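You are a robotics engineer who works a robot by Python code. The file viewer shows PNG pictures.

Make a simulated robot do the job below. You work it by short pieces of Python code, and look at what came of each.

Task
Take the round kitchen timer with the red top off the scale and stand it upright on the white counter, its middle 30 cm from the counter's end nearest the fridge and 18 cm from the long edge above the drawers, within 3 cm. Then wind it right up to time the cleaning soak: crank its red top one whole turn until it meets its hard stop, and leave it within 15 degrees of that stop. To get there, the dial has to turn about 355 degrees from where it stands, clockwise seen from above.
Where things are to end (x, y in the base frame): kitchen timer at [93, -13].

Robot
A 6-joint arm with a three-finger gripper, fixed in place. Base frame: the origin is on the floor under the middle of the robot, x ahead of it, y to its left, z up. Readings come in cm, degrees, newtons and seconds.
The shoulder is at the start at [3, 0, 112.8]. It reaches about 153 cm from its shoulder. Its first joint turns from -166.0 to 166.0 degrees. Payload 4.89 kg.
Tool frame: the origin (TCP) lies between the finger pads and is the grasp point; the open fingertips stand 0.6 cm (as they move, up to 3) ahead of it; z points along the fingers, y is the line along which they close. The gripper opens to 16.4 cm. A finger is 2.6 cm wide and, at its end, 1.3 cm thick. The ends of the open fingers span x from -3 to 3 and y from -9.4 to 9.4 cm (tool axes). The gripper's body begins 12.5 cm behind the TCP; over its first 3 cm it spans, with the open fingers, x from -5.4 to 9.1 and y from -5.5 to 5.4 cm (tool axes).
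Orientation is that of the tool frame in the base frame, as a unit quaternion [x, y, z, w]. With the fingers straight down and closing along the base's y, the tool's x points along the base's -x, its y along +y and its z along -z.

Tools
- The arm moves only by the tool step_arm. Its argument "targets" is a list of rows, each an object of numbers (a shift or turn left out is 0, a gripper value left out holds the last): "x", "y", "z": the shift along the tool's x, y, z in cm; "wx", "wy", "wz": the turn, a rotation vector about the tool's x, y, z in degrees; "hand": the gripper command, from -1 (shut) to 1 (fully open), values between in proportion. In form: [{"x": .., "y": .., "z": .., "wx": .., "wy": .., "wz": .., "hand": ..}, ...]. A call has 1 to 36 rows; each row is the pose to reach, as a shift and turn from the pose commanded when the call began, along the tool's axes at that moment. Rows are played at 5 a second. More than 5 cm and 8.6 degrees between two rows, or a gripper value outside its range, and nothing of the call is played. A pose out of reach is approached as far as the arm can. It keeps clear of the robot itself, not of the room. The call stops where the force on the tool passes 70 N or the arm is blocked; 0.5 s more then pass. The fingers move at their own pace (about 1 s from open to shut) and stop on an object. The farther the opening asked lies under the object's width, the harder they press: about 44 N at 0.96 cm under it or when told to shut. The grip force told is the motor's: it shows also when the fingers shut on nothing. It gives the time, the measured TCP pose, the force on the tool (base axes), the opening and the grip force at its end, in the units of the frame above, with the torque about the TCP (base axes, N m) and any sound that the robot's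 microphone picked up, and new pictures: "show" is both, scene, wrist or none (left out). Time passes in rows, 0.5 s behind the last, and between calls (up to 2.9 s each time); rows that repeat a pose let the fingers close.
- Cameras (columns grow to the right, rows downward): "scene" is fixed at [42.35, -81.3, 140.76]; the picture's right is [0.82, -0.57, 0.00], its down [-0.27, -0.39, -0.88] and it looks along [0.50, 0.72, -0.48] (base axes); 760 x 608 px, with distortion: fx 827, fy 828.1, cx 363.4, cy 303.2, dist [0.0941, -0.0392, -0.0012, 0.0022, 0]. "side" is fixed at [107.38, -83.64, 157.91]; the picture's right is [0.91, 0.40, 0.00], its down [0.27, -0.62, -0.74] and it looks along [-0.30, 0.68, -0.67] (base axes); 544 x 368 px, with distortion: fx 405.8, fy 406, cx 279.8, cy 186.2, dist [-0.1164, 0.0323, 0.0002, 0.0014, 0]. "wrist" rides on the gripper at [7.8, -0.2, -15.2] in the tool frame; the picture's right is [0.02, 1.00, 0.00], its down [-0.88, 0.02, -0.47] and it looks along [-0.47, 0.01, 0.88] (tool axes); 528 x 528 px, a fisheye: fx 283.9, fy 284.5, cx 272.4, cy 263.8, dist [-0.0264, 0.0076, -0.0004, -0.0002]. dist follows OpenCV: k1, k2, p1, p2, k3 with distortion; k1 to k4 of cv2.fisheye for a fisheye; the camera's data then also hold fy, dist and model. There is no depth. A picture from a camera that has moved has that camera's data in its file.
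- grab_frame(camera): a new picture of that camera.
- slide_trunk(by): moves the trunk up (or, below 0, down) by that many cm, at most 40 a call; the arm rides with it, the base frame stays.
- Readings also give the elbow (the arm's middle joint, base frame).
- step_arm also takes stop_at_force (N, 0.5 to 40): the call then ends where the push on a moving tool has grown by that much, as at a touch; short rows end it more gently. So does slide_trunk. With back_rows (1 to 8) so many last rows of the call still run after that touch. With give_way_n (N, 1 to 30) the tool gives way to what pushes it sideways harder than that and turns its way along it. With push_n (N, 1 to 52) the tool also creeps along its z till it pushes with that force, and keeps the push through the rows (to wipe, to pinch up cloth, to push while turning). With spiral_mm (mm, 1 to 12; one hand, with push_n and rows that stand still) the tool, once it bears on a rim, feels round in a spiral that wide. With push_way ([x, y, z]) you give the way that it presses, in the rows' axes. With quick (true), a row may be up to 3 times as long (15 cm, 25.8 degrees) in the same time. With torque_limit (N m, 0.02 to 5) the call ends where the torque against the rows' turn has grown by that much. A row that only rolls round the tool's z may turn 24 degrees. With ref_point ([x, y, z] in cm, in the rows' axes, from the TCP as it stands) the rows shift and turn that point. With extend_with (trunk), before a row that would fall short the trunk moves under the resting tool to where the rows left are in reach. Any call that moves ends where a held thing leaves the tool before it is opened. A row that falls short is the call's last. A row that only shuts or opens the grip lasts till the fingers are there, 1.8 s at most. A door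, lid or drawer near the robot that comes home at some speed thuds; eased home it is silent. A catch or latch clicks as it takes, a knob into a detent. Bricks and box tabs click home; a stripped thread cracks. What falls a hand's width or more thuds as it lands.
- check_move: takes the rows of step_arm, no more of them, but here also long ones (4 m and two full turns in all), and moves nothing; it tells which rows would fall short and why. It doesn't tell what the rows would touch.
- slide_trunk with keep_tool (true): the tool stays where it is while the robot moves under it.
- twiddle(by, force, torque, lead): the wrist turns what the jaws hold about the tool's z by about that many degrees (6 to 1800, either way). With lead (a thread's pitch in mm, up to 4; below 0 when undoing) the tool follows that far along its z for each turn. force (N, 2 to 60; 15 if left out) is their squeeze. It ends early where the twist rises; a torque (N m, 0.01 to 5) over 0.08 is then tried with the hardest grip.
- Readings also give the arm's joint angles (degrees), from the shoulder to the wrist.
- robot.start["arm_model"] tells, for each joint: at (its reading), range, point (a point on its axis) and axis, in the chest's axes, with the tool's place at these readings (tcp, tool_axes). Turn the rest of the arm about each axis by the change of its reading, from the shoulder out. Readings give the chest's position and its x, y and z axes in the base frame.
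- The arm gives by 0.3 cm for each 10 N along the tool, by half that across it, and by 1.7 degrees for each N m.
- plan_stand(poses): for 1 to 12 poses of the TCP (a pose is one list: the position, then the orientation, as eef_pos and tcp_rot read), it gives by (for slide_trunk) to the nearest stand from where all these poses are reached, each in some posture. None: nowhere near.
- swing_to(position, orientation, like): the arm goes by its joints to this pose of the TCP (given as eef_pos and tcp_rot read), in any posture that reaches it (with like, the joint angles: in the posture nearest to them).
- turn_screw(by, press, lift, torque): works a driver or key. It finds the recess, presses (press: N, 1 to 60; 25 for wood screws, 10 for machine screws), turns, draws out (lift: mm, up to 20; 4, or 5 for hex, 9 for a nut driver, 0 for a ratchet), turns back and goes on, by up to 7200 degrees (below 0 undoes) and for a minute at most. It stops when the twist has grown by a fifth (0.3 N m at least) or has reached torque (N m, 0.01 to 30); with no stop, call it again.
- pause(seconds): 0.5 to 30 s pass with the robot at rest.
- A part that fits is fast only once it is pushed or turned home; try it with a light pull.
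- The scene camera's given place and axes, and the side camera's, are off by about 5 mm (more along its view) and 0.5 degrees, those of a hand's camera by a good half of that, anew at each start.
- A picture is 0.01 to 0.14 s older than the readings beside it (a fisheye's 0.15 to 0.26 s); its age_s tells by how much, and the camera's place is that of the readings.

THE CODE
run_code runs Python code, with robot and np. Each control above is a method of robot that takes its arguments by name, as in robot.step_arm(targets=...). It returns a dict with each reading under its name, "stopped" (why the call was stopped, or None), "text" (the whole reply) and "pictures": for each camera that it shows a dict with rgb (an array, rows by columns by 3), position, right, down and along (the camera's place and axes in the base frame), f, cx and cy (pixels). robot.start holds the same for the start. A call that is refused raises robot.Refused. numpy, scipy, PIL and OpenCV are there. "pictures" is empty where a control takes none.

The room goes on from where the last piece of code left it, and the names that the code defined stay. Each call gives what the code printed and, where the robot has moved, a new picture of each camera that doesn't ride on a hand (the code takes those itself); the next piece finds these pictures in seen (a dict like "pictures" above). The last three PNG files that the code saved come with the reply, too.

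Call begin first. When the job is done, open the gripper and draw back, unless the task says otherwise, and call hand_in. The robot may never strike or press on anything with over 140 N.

Request:
begin()

```text
The code runs in /workdir/runs/start0.
t: 0.0
eef_pos: [62.32, -5.12, 117.98]
tcp_rot: [-0.001, 1.0, 0.0, 0.0]
ft_force: [0.4, 0.0, 0.1]
wrist_torque: [0.01, 0.05, 0.01]
grip_width: 16.38
finger_force: 0.1
joint angles: [4.9, 0.6, 0.0, 116.5, 0.0, 90.0, -4.9]
elbow: [3.57, -0.35, 172.06]
trunk travel left (down, up): [-17.5, 21.5]
chest position: [0.05, -0.04, 112.86]
chest axes: [[1.0, -0.0002, 0.0], [0.0002, 1.0, 0.0], [0.0, 0.0, 1.0]]
at 0 s; pictures: scene, side
```

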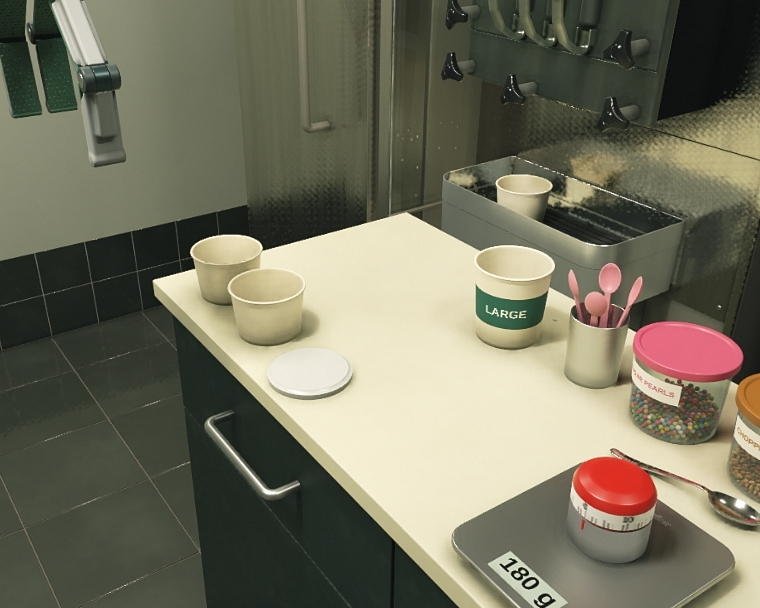

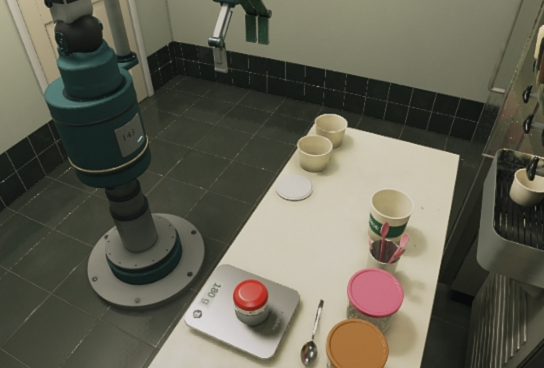

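```python
import cv2, json
from PIL import Image
s=robot.start
print(s.keys())
print({k:v for k,v in s.items() if k not in ('pictures','text')})
for k,p in s['pictures'].items():
    print(k,{a:b for a,b in p.items() if a!='rgb'})
r=robot.grab_frame(camera='wrist')
print(r['text'])
p=r['pictures']['wrist']
print({a:b for a,b in p.items() if a!='rgb'})
Image.fromarray(p['rgb']).resize((1056,1056),Image.LANCZOS).save('w.png')
Image.fromarray(s['pictures']['scene']['rgb']).crop((430,420,760,608)).resize((1320,752),Image.LANCZOS).save('s.png')
```

```text
dict_keys(['stopped', 'text', 't', 'eef_pos', 'tcp_rot', 'ft_force', 'wrist_torque', 'grip_width', 'finger_force', 'joint angles', 'elbow', 'trunk travel left (down, up)', 'chest position', 'chest axes', 'pictures', 'arm_model'])
{'stopped': None, 't': 0.0, 'eef_pos': [62.32, -5.12, 117.98], 'tcp_rot': [-0.001, 1.0, 0.0, 0.0], 'ft_force': [0.4, 0.0, 0.1], 'wrist_torque': [0.01, 0.05, 0.01], 'grip_width': 16.38, 'finger_force': 0.1, 'joint angles': [4.9, 0.6, 0.0, 116.5, 0.0, 90.0, -4.9], 'elbow': [3.57, -0.35, 172.06], 'trunk travel left (down, up)': [-17.5, 21.5], 'chest position': [0.05, -0.04, 112.86], 'chest axes': [[1.0, -0.0002, 0.0], [0.0002, 1.0, 0.0], [0.0, 0.0, 1.0]], 'arm_model': {'at': [4.89, 0.56, 0.0, 116.48, 0.0, 90.0, -4.88], 'range': [[-164.0, 164.0], [-52.0, 84.0], [0.0, 0.0], [28.0, 167.0], [-164.0, 164.0], [-115.0, 115.0], [-172.0, 172.0]], 'point': [[3.0, 0.0, -17.8], [3.0, 0.0, 0.0], [3.17, -0.02, 17.78], [3.58, -0.05, 59.28], [52.38, -4.22, 34.88], [62.35, -5.08, 34.88], [62.35, -5.08, 28.38]], 'axis': [[0.0, 0.0, -1.0], [0.0, 0.0, 0.0], [0.0, 0.0, 0.0], [0.0, 0.0, 0.0], [0.9964, -0.0852, 0.0], [0.0852, 0.9964, 0.0], [0.0, 0.0, -1.0]], 'slides': [False, False, False, False, False, False, False], 'tcp':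 [62.35, -5.08, 5.18], 'tool_axes': [[-1.0, 0.0002, 0.0], [0.0002, 1.0, 0.0], [0.0, 0.0, -1.0]]}}
scene {'position': array([ 42.35, -81.3 , 140.76]), 'right': array([ 0.8217, -0.5699,  0.    ]), 'down': array([-0.2721, -0.3923, -0.8787]), 'along': array([ 0.5008,  0.722 , -0.4774]), 'f': 827.0, 'cx': 363.4, 'cy': 303.2, 'fy': 828.1, 'dist': array([ 0.0941, -0.0392, -0.0012,  0.0022,  0.    ]), 'model': 'radial', 'age_s': 0.039}
wrist {'position': array([ 54.64,  -5.22, 133.23]), 'right': array([-2.080e-02,  9.998e-01, -1.000e-04]), 'down': array([0.8801, 0.0184, 0.4745]), 'along': array([ 0.4744,  0.0099, -0.8803]), 'f': 283.9, 'cx': 272.4, 'cy': 263.8, 'fy': 284.5, 'dist': array([-0.0264,  0.0076, -0.0004, -0.0002]), 'model': 'fisheye', 'age_s': 0.23}
side {'position': array([107.38, -83.64, 157.91]), 'right': array([0.9144, 0.4049, 0.    ]), 'down': array([ 0.2728, -0.6161, -0.7389]), 'along': array([-0.2992,  0.6757, -0.6738]), 'f': 405.8, 'cx': 279.8, 'cy': 186.2, 'fy': 406.0, 'dist': array([-0.1164,  0.0323,  0.0002,  0.0014,  0.    ]), 'model': 'radial', 'age_s': 0.047}
taken
{'position': array([ 54.64,  -5.22, 133.23]), 'right': array([-2.080e-02,  9.998e-01, -1.000e-04]), 'down': array([0.8801, 0.0184, 0.4745]), 'along': array([ 0.4744,  0.0099, -0.8803]), 'f': 283.9, 'cx': 272.4, 'cy': 263.8, 'fy': 284.5, 'dist': array([-0.0264,  0.0076, -0.0004, -0.0002]), 'model': 'fisheye', 'age_s': 0.23}
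at 0 s; pictures: w.png, s.png
```

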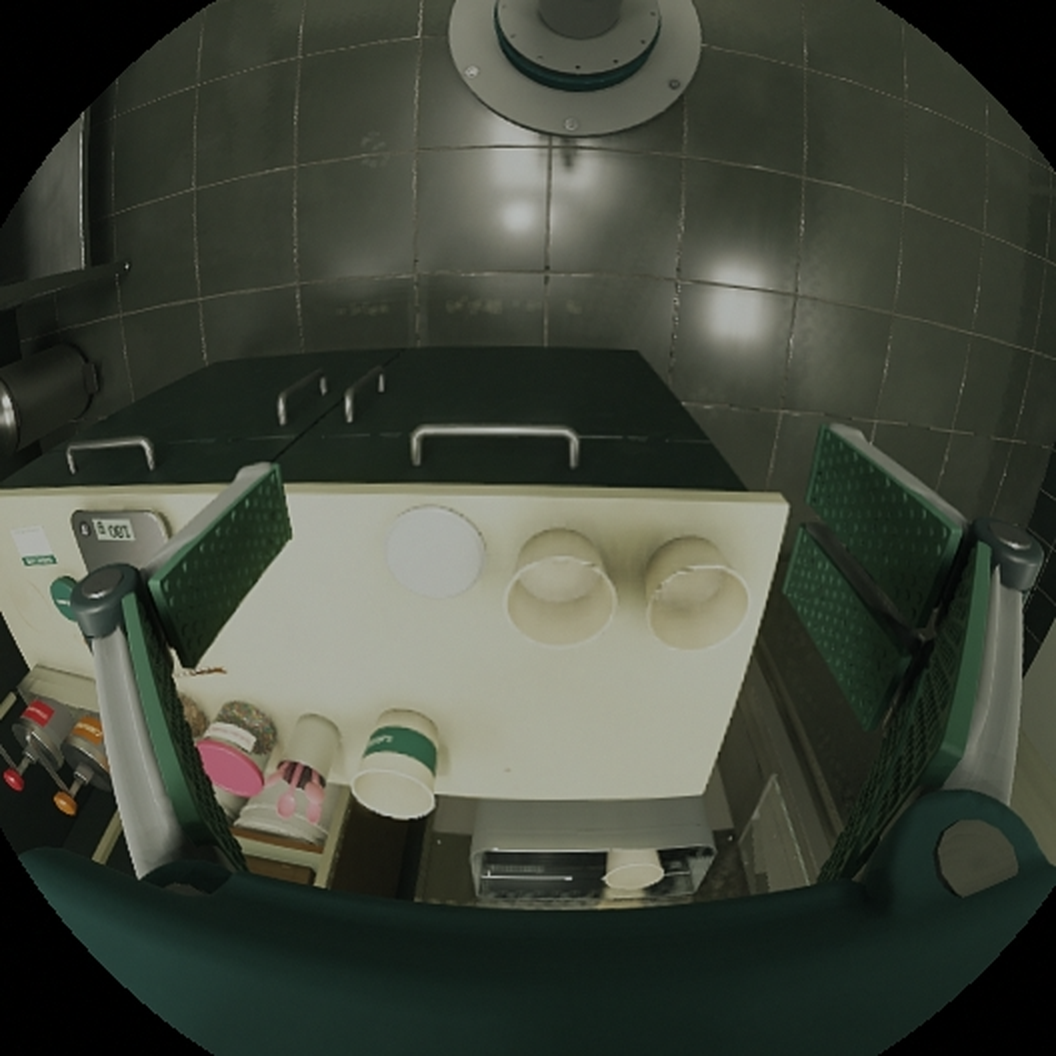

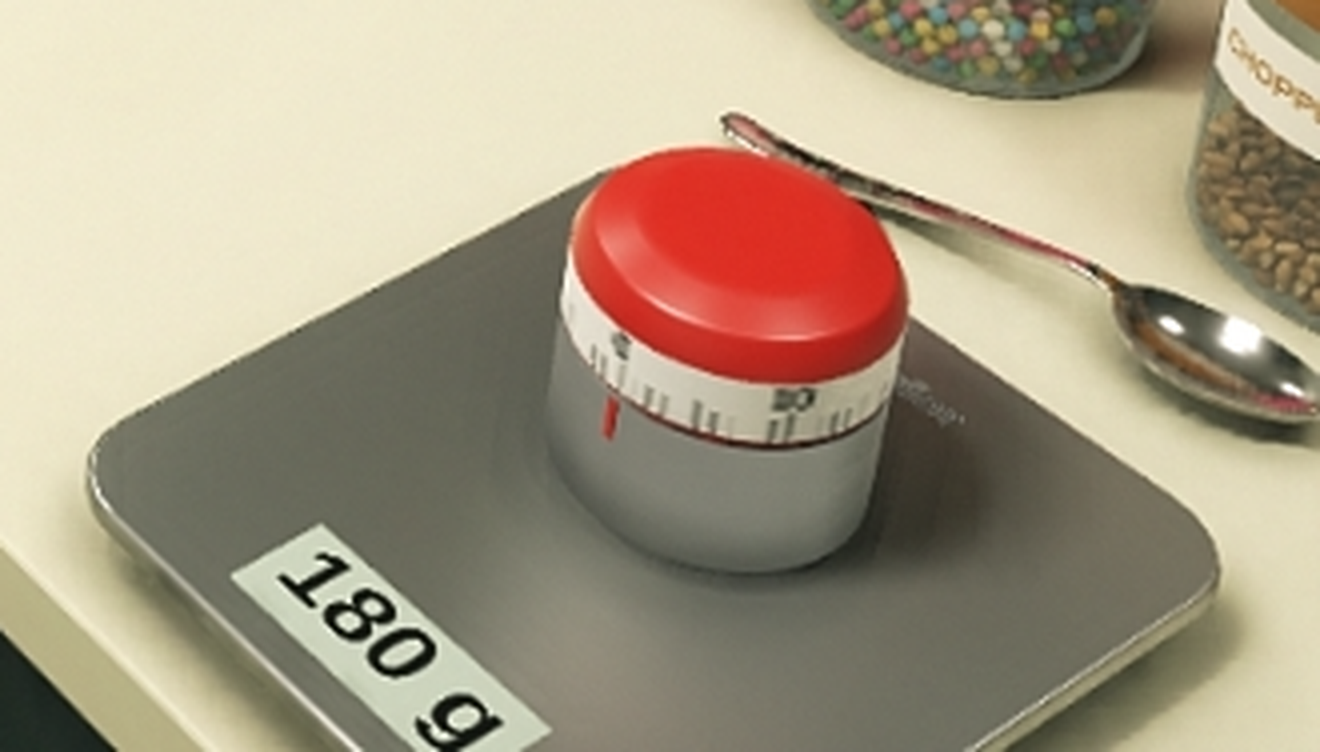

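```python
from scipy.spatial.transform import Rotation as Rot
def K(p): return np.array([[p['f'],0,p['cx']],[0,p['fy'],p['cy']],[0,0,1.]])
def Rc(p): return np.array([p['right'],p['down'],p['along']])
def ray(p,uv):
    a=np.array(uv,float).reshape(-1,1,2)
    if p['model']=='fisheye': n=cv2.fisheye.undistortPoints(a,K(p),np.array(p['dist'],float))
    else: n=cv2.undistortPoints(a,K(p),np.array(p['dist'],float))
    n=n.reshape(-1,2); d=np.c_[n,np.ones(len(n))]@Rc(p)
    d/=np.linalg.norm(d,axis=1,keepdims=True)
    return d[0] if np.ndim(uv)==1 else d
def proj(p,X):
    X=np.array(X,float); c=((X.reshape(-1,3)-p['position'])@Rc(p).T).reshape(-1,1,3)
    if p['model']=='fisheye': u,_=cv2.fisheye.projectPoints(c,np.zeros(3),np.zeros(3),K(p),np.array(p['dist'],float))
    else: u,_=cv2.projectPoints(c,np.zeros(3),np.zeros(3),K(p),np.array(p['dist'],float))
    u=u.reshape(-1,2)
    return u[0] if X.ndim==1 else u
def onz(p,uv,z):
    d=ray(p,uv); o=p['position']
    return o+d*((z-o[2])/d[...,2])[...,None]
def tri(obs):
    A=np.zeros((3,3));b=np.zeros(3)
    for p,uv in obs:
        d=ray(p,uv);M=np.eye(3)-np.outer(d,d);A+=M;b+=M@p['position']
    X=np.linalg.solve(A,b)
    return X,[np.round(proj(p,X)-uv,1) for p,uv in obs]
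np.set_printoptions(precision=2,suppress=True)
S0=s['pictures']['scene'];D0=s['pictures']['side'];W0=p
print('top',tri([(S0,(615,478)),(D0,(250,292))]))
print('corner near',tri([(S0,(153,281)),(W0,(394,251))]))
print('corner far',tri([(S0,(408,212)),(D0,(459,154)),(W0,(352,397))]))
print('lid',tri([(S0,(310,370)),(D0,(294,186)),(W0,(218,277))]))
Image.fromarray(D0['rgb']).crop((150,220,420,368)).resize((1350,740),Image.LANCZOS).save('d.png')
```

```text
top (array([ 87.1 , -50.63,  98.07]), [array([-2.6, -3.2]), array([-0.5,  1.7])])
corner near (array([75.66, 17.51, 89.44]), [array([-3.2,  1.9]), array([-0.4,  2.7])])
corner far (array([118.08,  16.93,  90.13]), [array([-5.7, -0.2]), array([2.4, 0. ]), array([-2.3, -0.1])])
lid (array([ 80.86, -14.6 ,  90.49]), [array([-4.2,  1.4]), array([0.9, 0.4]), array([-1.1,  1.5])])
at 0 s; pictures: d.png
```

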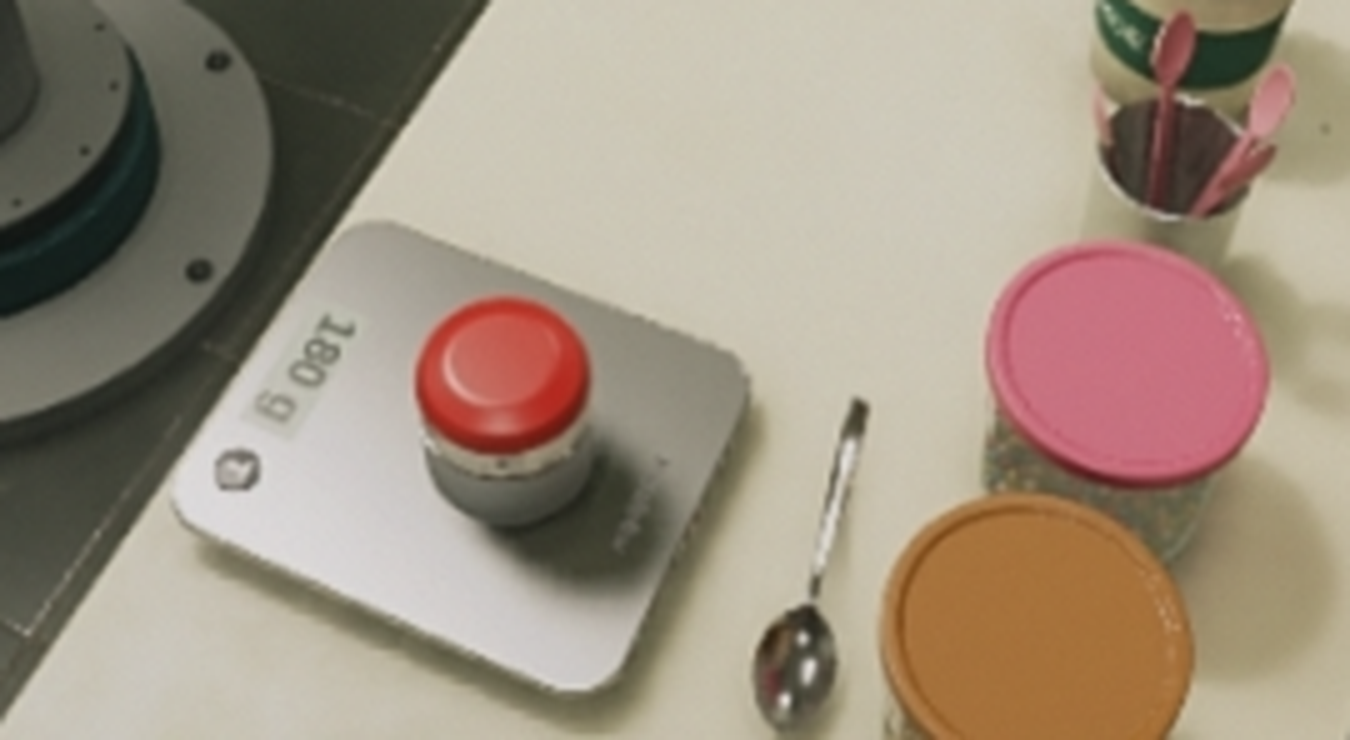

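```python
last=dict(s)
LOG=[]
def upd(r):
    global last
    if 'eef_pos' in r: last=r
    LOG.append(r); return r
def pose(): return np.array(last['eef_pos'],float),Rot.from_quat(last['tcp_rot'])
RD=Rot.from_quat([0,1,0,0])
def yawR(a): return Rot.from_euler('z',a,degrees=True)*RD
def rows_to(P,R=None,hand=None,step=3.0,astep=7.0,hold=0):
    p0,R0=pose()
    if R is None: R=R0
    d=R0.inv().apply(np.array(P,float)-p0); w=(R0.inv()*R).as_rotvec(degrees=True)
    n=int(max(1,np.ceil(np.linalg.norm(d)/step),np.ceil(np.linalg.norm(w)/astep)))
    rows=[]
    for i in list(range(1,n+1))+[n]*hold:
        f=i/n
        r=dict(zip(['x','y','z','wx','wy','wz'],[float(v) for v in np.r_[d*f,w*f]]))
        if hand is not None: r['hand']=hand
        rows.append(r)
    return rows
def brief(r):
    print({k:r.get(k) for k in ['t','stopped','eef_pos','tcp_rot','ft_force','wrist_torque','grip_width','finger_force','joint angles']})
def go(P,R=None,hand=None,step=3.0,astep=7.0,hold=1,show='none',**kw):
    r=upd(robot.step_arm(targets=rows_to(P,R,hand,step,astep,hold),**({'show':show} if show!='none' else {}),**kw)); brief(r); return r
def snap(cam): return robot.grab_frame(camera=cam)['pictures'][cam]
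def save(p,name,box=None,k=2):
    im=Image.fromarray(p['rgb'])
    if box: im=im.crop(box)
    im.resize((int(im.width*k),int(im.height*k)),Image.LANCZOS).save(name)
print(robot.check_move(targets=rows_to([87,-50.6,118],RD,step=50))['text'])
r=go([87,-50.6,118],RD)
W1=snap('wrist'); save(W1,'w.png')
```

```text
every row is in reach
{'t': 4.3, 'stopped': None, 'eef_pos': [86.79, -50.65, 118.06], 'tcp_rot': [-0.001, 1.0, 0.0, -0.001], 'ft_force': [0.7, 0.5, 0.1], 'wrist_torque': [0.0, -0.01, -0.02], 'grip_width': 16.38, 'finger_force': 0.1, 'joint angles': [31.1, 35.9, 0.0, 103.8, 0.0, 90.1, -31.1]}
at 4 s; pictures: scene, side, w.png
```

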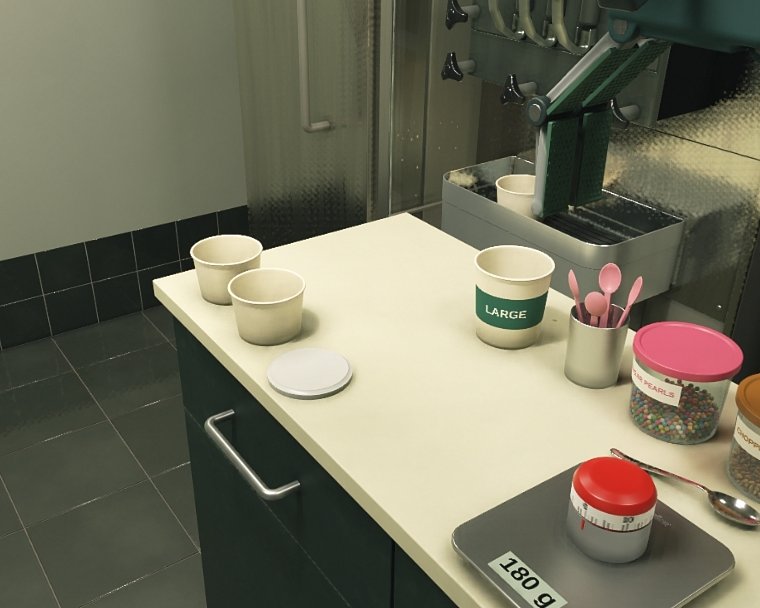

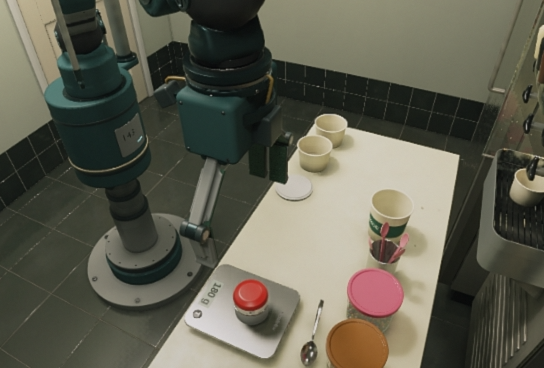

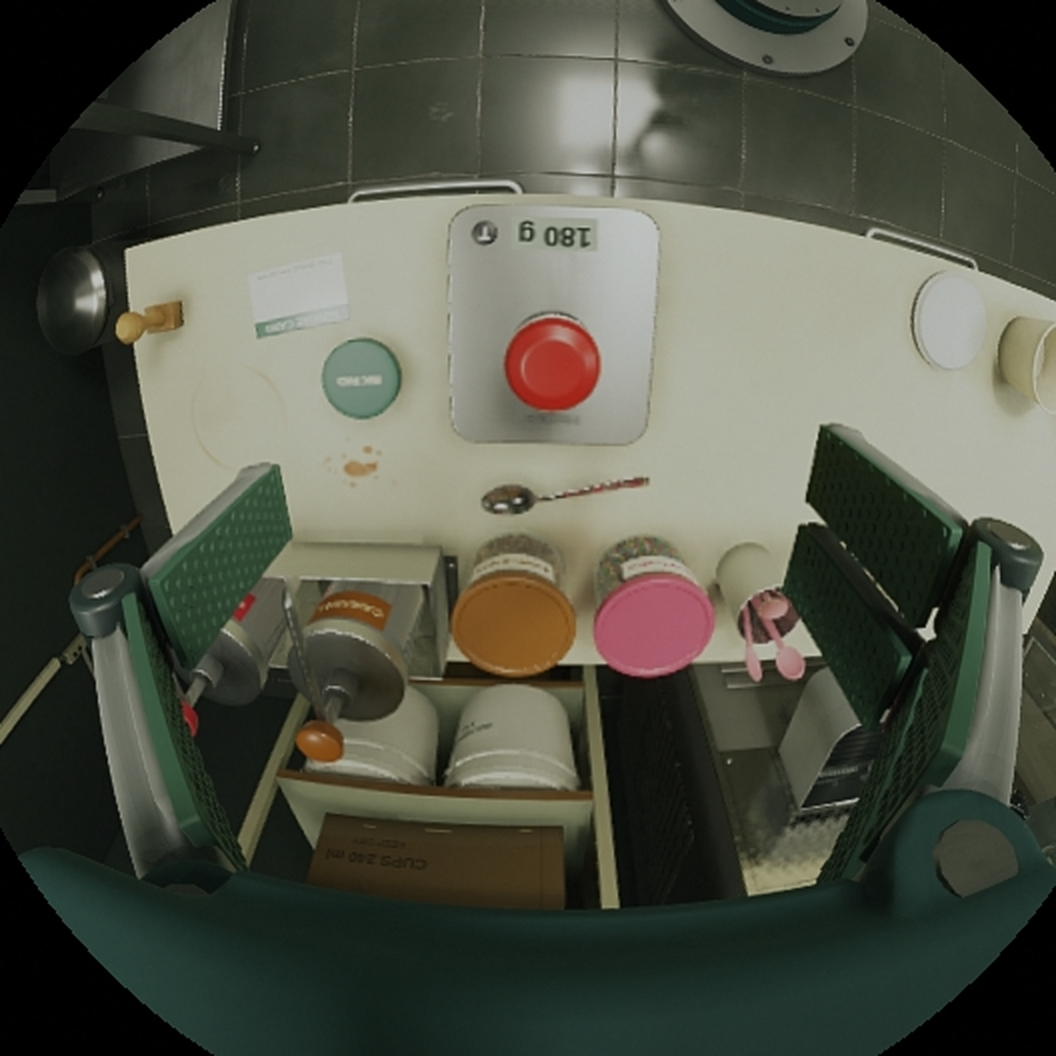

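```python
r=go([74,-50.6,104],RD)
W2=snap('wrist'); 
r=go([78,-50.6,107],RD)
r=go([87,-50.6,106],RD)
W3=snap('wrist'); 
for W,n in ((W2,'a.png'),(W3,'b.png')):
    u=proj(W,[87,-50.6,95]);print(u)
    b=(int(u[0])-80,int(u[1])-80,int(u[0])+80,int(u[1])+80);print(b)
    save(W,n,b,6)
```

```text
{'t': 6.2, 'stopped': None, 'eef_pos': [74.14, -50.46, 103.66], 'tcp_rot': [0.0, 1.0, 0.0, 0.002], 'ft_force': [0.2, -0.6, 0.2], 'wrist_torque': [0.03, 0.02, 0.02], 'grip_width': 16.38, 'finger_force': 0.0, 'joint angles': [35.4, 31.8, 0.0, 122.9, 0.1, 89.8, -35.3]}
{'t': 7.2, 'stopped': None, 'eef_pos': [78.22, -50.64, 106.94], 'tcp_rot': [0.0, 1.0, 0.0, -0.002], 'ft_force': [0.0, -0.1, -0.4], 'wrist_torque': [0.01, 0.04, -0.05], 'grip_width': 16.38, 'finger_force': 0.0, 'joint angles': [33.9, 33.1, 0.0, 118.0, -0.1, 90.2, -33.9]}
{'t': 8.4, 'stopped': None, 'eef_pos': [86.97, -50.7, 106.31], 'tcp_rot': [0.0, 1.0, 0.0, -0.001], 'ft_force': [0.2, 1.5, 0.7], 'wrist_torque': [-0.03, -0.06, -0.01], 'grip_width': 16.38, 'finger_force': 0.0, 'joint angles': [31.1, 40.2, 0.0, 113.8, -0.1, 90.1, -31.1]}
[268.75 324.04]
(188, 244, 348, 404)
[273.47 202.05]
(193, 122, 353, 282)
at 8 s; pictures: scene, side, a.png, b.png
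```

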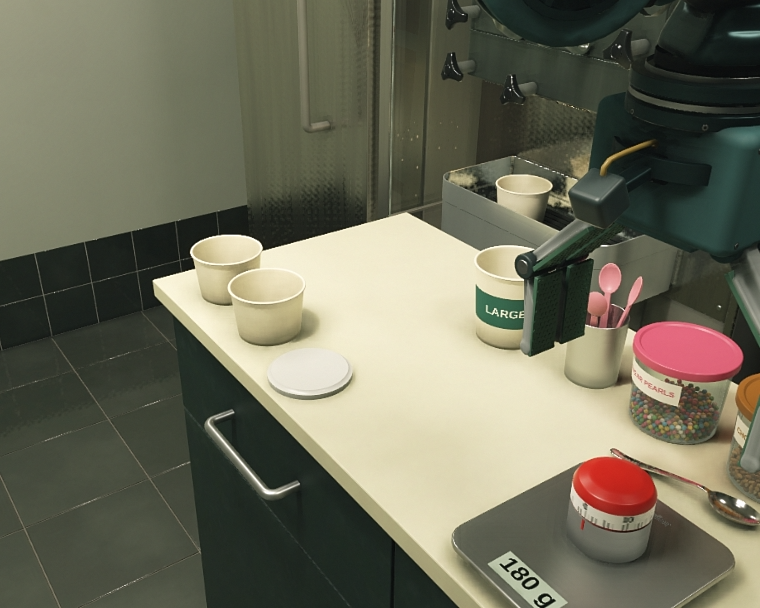

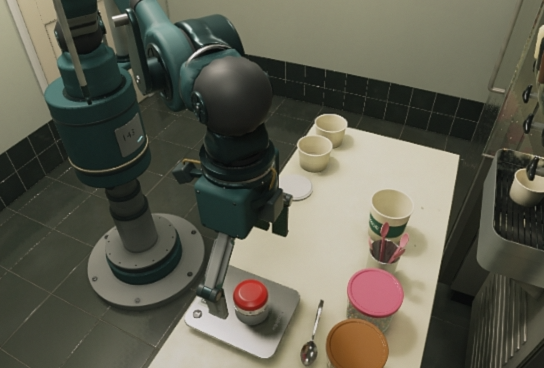

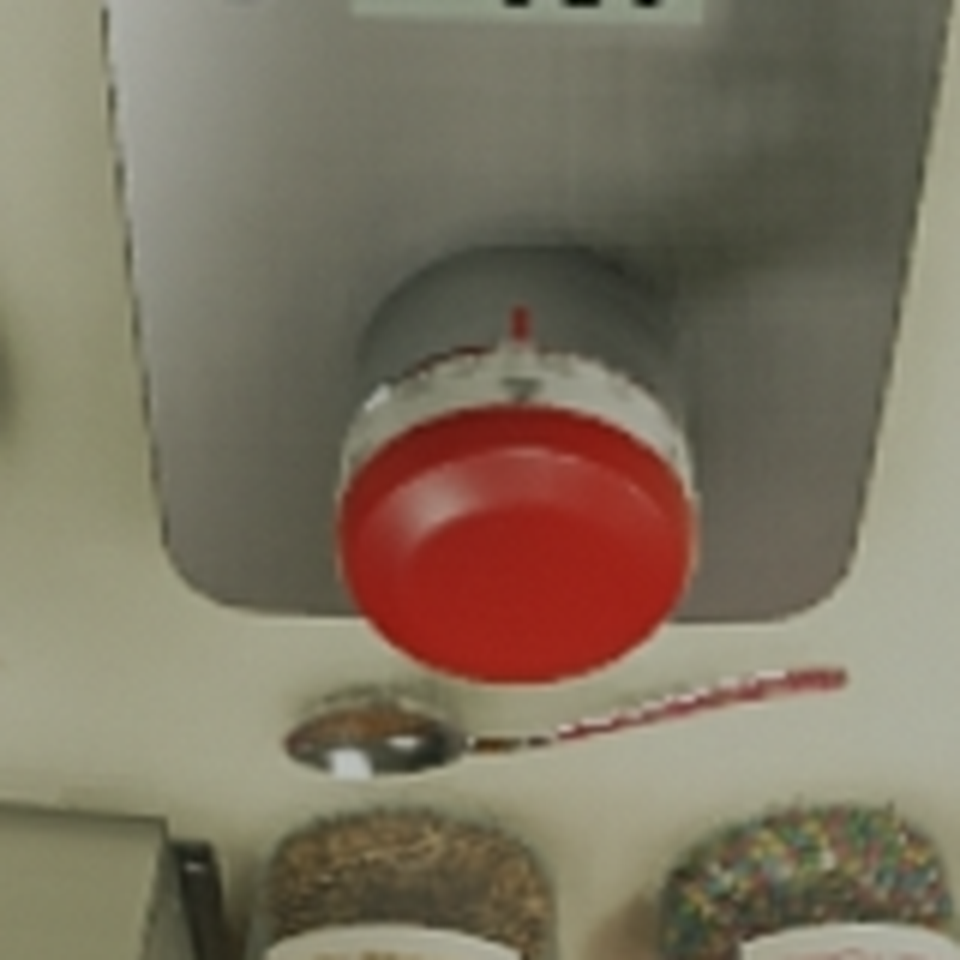

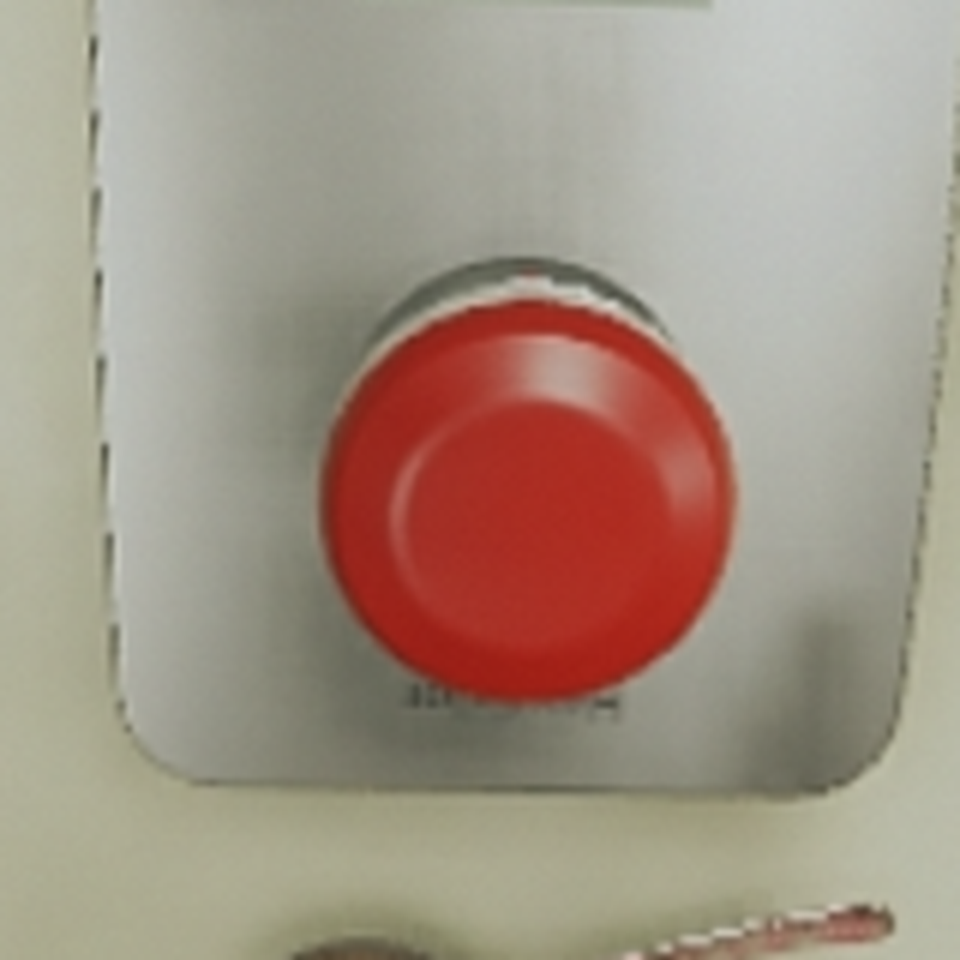

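```python
from scipy.optimize import least_squares
r=upd(robot.pause(seconds=1));brief(r)
W3b=snap('wrist')
print(W3['position'],W3b['position'],W2['position'],W1['position'])
def redcontour(p,near,rad=60):
    im=p['rgb'].astype(float); 
    sc=(im[...,0]-im[...,1])/(im[...,0]+im[...,1]+20)
    k=4
    big=cv2.resize(sc,None,fx=k,fy=k,interpolation=cv2.INTER_CUBIC)
    m=(big>0.27).astype(np.uint8)
    m=cv2.morphologyEx(m,cv2.MORPH_OPEN,np.ones((13,13),np.uint8))
    cs,_=cv2.findContours(m,cv2.RETR_EXTERNAL,cv2.CHAIN_APPROX_NONE)
    u=proj(p,near)
    cs=[(c[:,0,:]+0.5)/k-0.5 for c in cs if len(c)>100]
    c=min(cs,key=lambda c:np.linalg.norm(c.mean(0)-u))
    h=cv2.convexHull(c.astype(np.float32))[:,0,:]
    return h
def support(pts,ang):
    d=np.c_[np.cos(ang),np.sin(ang)]
    return (pts@d.T).max(0)
ANG=np.linspace(0,2*np.pi,36,endpoint=False);TH=np.linspace(0,2*np.pi,120,endpoint=False)
def circ(x,y,z,r): return np.c_[x+r*np.cos(TH),y+r*np.sin(TH),np.full(len(TH),z)]
def model(q):
    x,y,z0,r,h1,h2,r2=q
    return np.r_[circ(x,y,z0,r),circ(x,y,z0+h1,r*0.95),circ(x,y,z0+h2,r2)]
def fit(views,near,q0):
    sup=[support(redcontour(p,near),ANG) for p in views]
    def res(q):
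        return np.concatenate([support(proj(p,model(q)),ANG)-s_ for p,s_ in zip(views,sup)]+[[0.5*(q[4]-1),0.5*(q[5]-1.5),0.5*(q[6]-2)]])
    o=least_squares(res,q0);print(o.x,np.sqrt(np.mean(o.fun**2)));return o.x
q=fit([W1,W2,W3b],[87,-50.6,97.5],[87,-50.6,96.5,3.2,1,1.5,2])
q_=fit([W1,W2,W3],[87,-50.6,97.5],[87,-50.6,96.5,3.2,1,1.5,2])
q_=fit([S0,D0],[87,-50.6,97.5],[87,-50.6,96.5,3.2,1,1.5,2])
# heights on near side in W2
for name,v in (('bottom',245),('markbot',307),('seam',348),('redlow',404)):
    d=ray(W2,(188+520/6-.5,244+v/6-.5));o=W2['position'];t=(q[0]-q[3]-o[0])/d[0];print(name,o+t*d)
```

```text
{'t': 9.4, 'stopped': None, 'eef_pos': [86.96, -50.7, 106.3], 'tcp_rot': [0.0, 1.0, 0.0, 0.0], 'ft_force': [-0.6, 0.1, 0.2], 'wrist_torque': [0.0, 0.03, -0.03], 'grip_width': 16.36, 'finger_force': 0.1, 'joint angles': [31.1, 40.1, 0.0, 113.9, 0.0, 90.0, -31.1]}
[ 79.53 -50.83 121.53] [ 79.31 -50.94 121.34] [ 66.48 -50.61 118.86] [ 79.1  -50.83 133.24]
[ 86.47 -50.11  97.22   3.04   0.58   1.36   2.1 ] 0.6496894633115854
[ 86.74 -50.06  96.9    3.07   0.72   1.5    2.  ] 0.6730683246238638
[ 87.11 -50.87  97.     3.     0.81   1.44   2.01] 1.6686486246371492
bottom [ 83.42 -50.09  92.44]
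markbot [ 83.42 -50.09  94.44]
seam [ 83.42 -50.1   95.65]
redlow [ 83.42 -50.1   97.18]
at 9 s; pictures: scene, side
```

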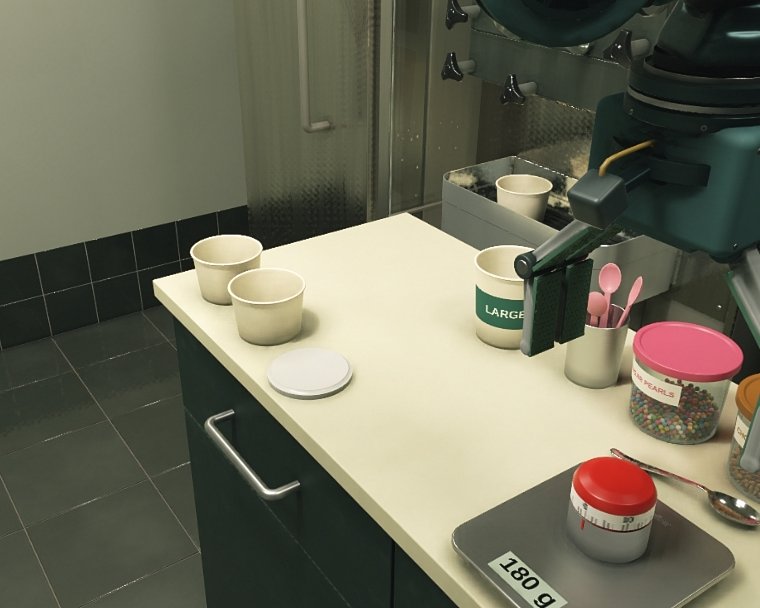

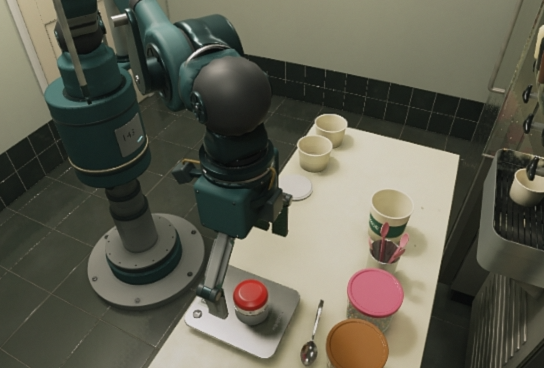

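```python
r=go([86.7,-50.2,106],RD,hand=-0.25,hold=7)
r=upd(robot.pause(seconds=0.5));brief(r)
W4=snap('wrist');S4=snap('scene');D4=snap('side')
save(W4,'w.png'); save(S4,'s.png',(500,200,760,600),3); save(D4,'d.png',(170,190,330,350),6)
print('large cup rim',tri([(S0,(514,262)),(D0,(391,203)),(W0,(197,392))]))
print('cup1 rim',tri([(S0,(266,285)),(D0,(314,144)),(W0,(280,301))]))
```

```text
{'t': 11.0, 'stopped': None, 'eef_pos': [86.61, -50.3, 105.92], 'tcp_rot': [0.0, 1.0, -0.001, 0.001], 'ft_force': [-0.8, 0.6, -0.6], 'wrist_torque': [-0.04, 0.0, 0.04], 'grip_width': 6.15, 'finger_force': 0.2, 'joint angles': [31.0, 39.6, 0.0, 114.6, 0.0, 89.8, -31.0]}
{'t': 11.5, 'stopped': None, 'eef_pos': [86.61, -50.3, 105.92], 'tcp_rot': [0.0, 1.0, -0.001, 0.001], 'ft_force': [0.6, -0.3, 0.6], 'wrist_torque': [-0.02, 0.02, 0.0], 'grip_width': 6.15, 'finger_force': 0.1, 'joint angles': [31.0, 39.6, 0.0, 114.6, 0.0, 89.8, -31.0]}
large cup rim (array([104.72, -20.35,  99.11]), [array([-6.4,  3.7]), array([1.1, 1.2]), array([-1.2,  2.9])])
cup1 rim (array([81.72, -3.63, 96.16]), [array([-4.1,  1.1]), array([0.8, 0.4]), array([-1.2,  1.8])])
at 12 s; pictures: scene, side, w.png, s.png, d.png
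```

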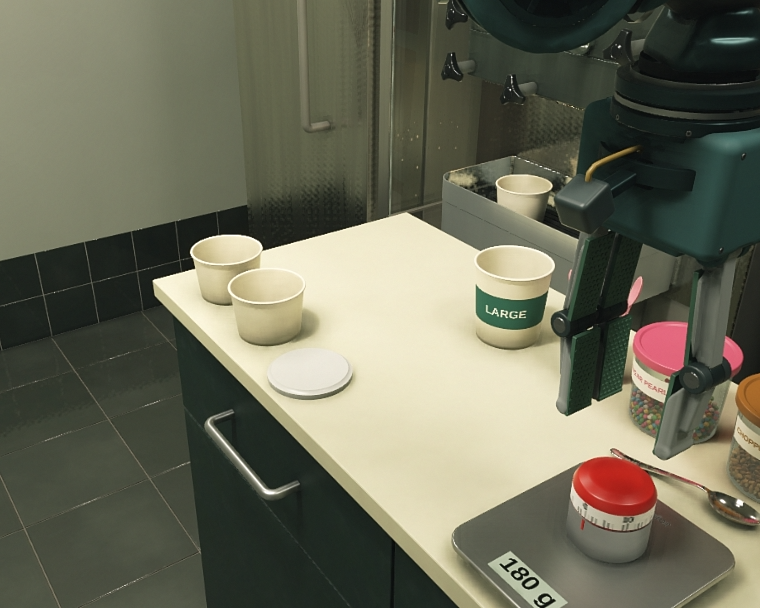

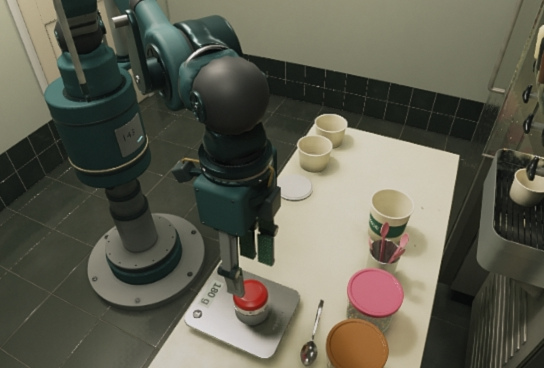

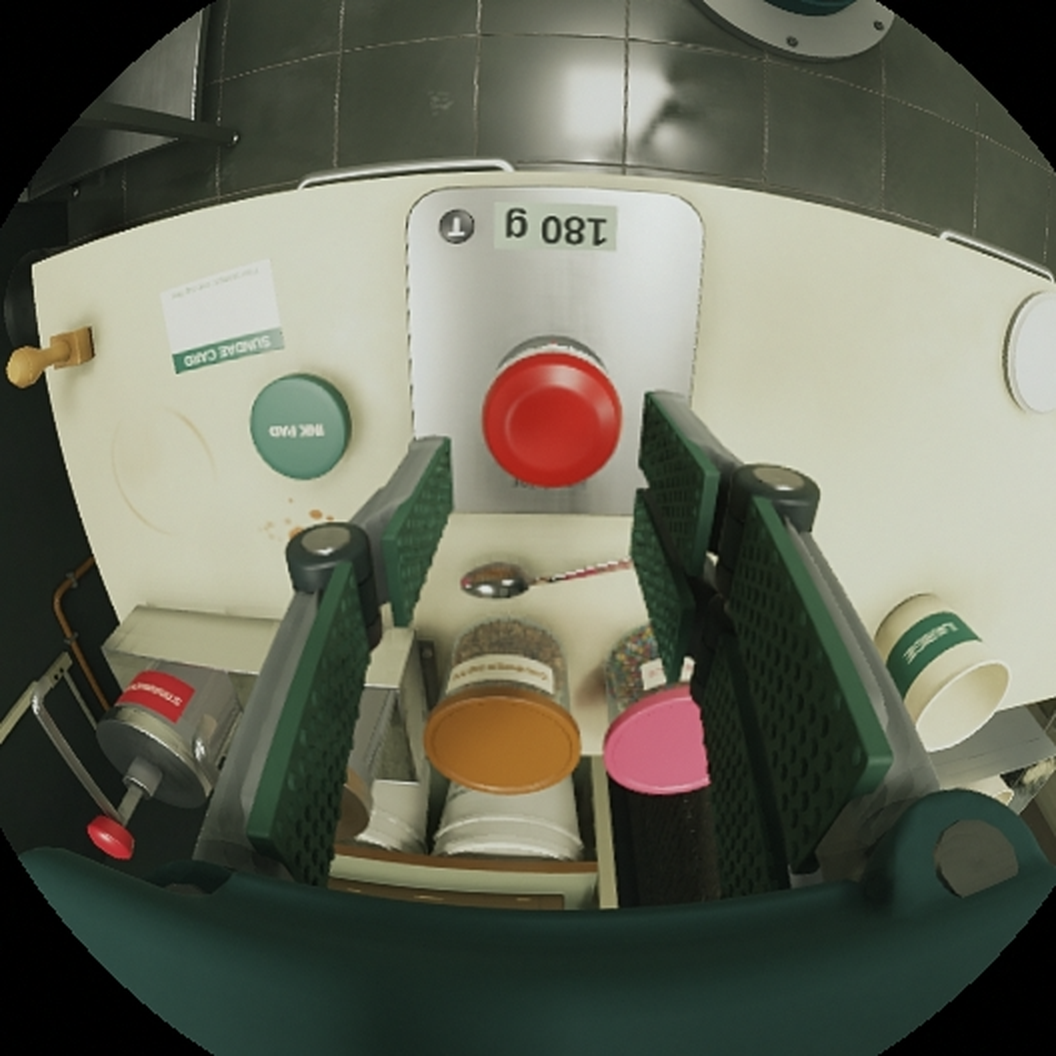

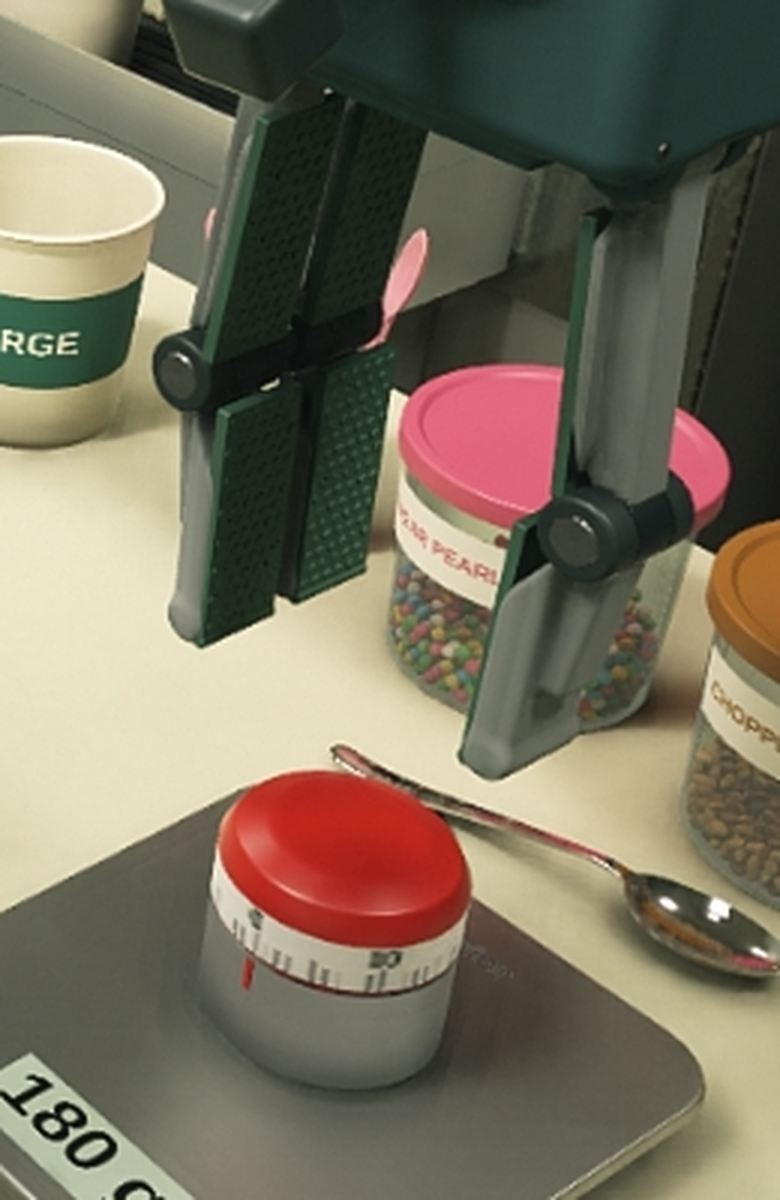

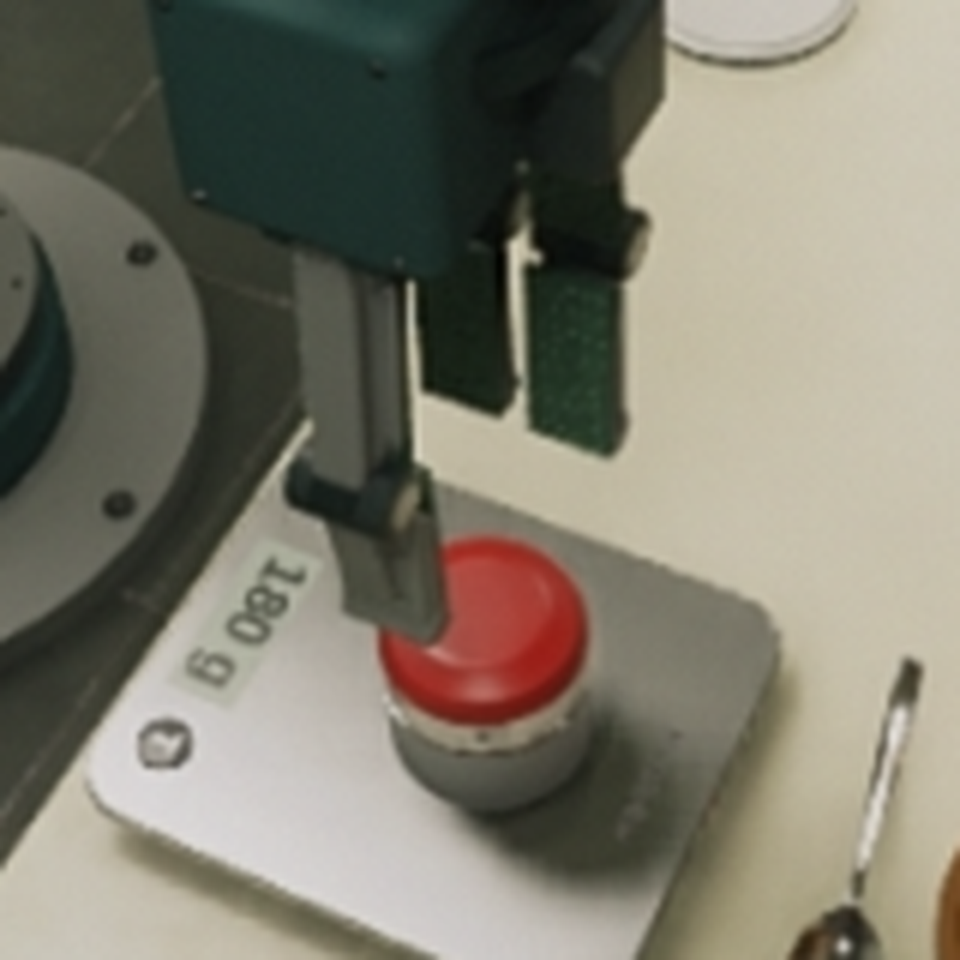

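```python
def sc(u,v): return (500+u/3-.5,200+v/3-.5)
def sd(u,v): return (170+u/6-.5,190+v/6-.5)
print(tri([(S4,sc(205,645)),(D4,sd(424,390))]))
print(tri([(S4,sc(205,645)),(D4,sd(424,390)),(W4,(321.5,196.5))]))
print(tri([(S4,sc(366,572)),(D4,sd(608,455))]))
print(tri([(S4,sc(462,760)),(W4,(225,219))]))
P,R=pose()
for nm,uv,y in (('+y',(321.5,196.5),6.15/2),('-y',(225,219),-6.15/2)):
    d=R.inv().apply(ray(W4,uv));o=R.inv().apply(W4['position']-P);print(nm,o,o+d*(y-o[1])/d[1])
    xx=2.95 if y>0 else 1.3
    print(nm,o+d*(xx-o[0])/d[0])
q=fit([W1,W2,W3b,W4],[87,-50.6,97.5],q)
```

```text
(array([ 84.15, -47.78, 103.56]), [array([-2.3, -3.1]), array([-0.4,  1.6])])
(array([ 83.89, -47.47, 103.33]), [array([-8.3, -1.4]), array([-0.8,  0.6]), array([-5.4,  6.8])])
(array([ 89.86, -47.91, 103.71]), [array([-3. , -3.8]), array([-0.5,  2.1])])
(array([ 85.69, -53.93, 102.92]), [array([-7.9,  1.5]), array([-5.,  6.])])
+y [  7.76  -0.14 -15.28] [3.33 3.08 2.11]
+y [2.95 3.35 3.6 ]
-y [  7.76  -0.14 -15.28] [ 1.73 -3.08  1.97]
-y [ 1.3  -3.28  3.2 ]
[ 86.43 -50.08  97.25   3.05   0.59   1.36   2.1 ] 0.7062554049726263
at 12 s; pictures: none, as the robot has not moved
```

```python
def H(w): return float(w/8.2-1)
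r=go([86.6,-50.2,105],RD,hand=H(9.5),hold=4)
r=go([86.6,-50.2,96.4],RD,step=1.0,hold=2,stop_at_force=6)
W=snap('wrist');save(W,'w.png');save(snap('scene'),'s.png',(500,300,760,600),3)
```

```text
{'t': 12.6, 'stopped': None, 'eef_pos': [86.6, -50.29, 105.17], 'tcp_rot': [0.0, 1.0, -0.001, 0.001], 'ft_force': [-0.1, 0.5, 0.9], 'wrist_torque': [0.01, -0.01, -0.01], 'grip_width': 9.44, 'finger_force': 0.1, 'joint angles': [31.0, 39.9, 0.0, 115.4, 0.0, 89.8, -30.9]}
{'t': 16.7, 'stopped': None, 'eef_pos': [86.63, -49.94, 96.36], 'tcp_rot': [0.0, 1.0, 0.001, -0.003], 'ft_force': [1.0, -0.9, 0.1], 'wrist_torque': [0.04, 0.02, -0.01], 'grip_width': 9.44, 'finger_force': 0.1, 'joint angles': [30.9, 44.1, 0.0, 122.4, 0.0, 90.2, -30.9]}
at 17 s; pictures: scene, side, w.png, s.png
```

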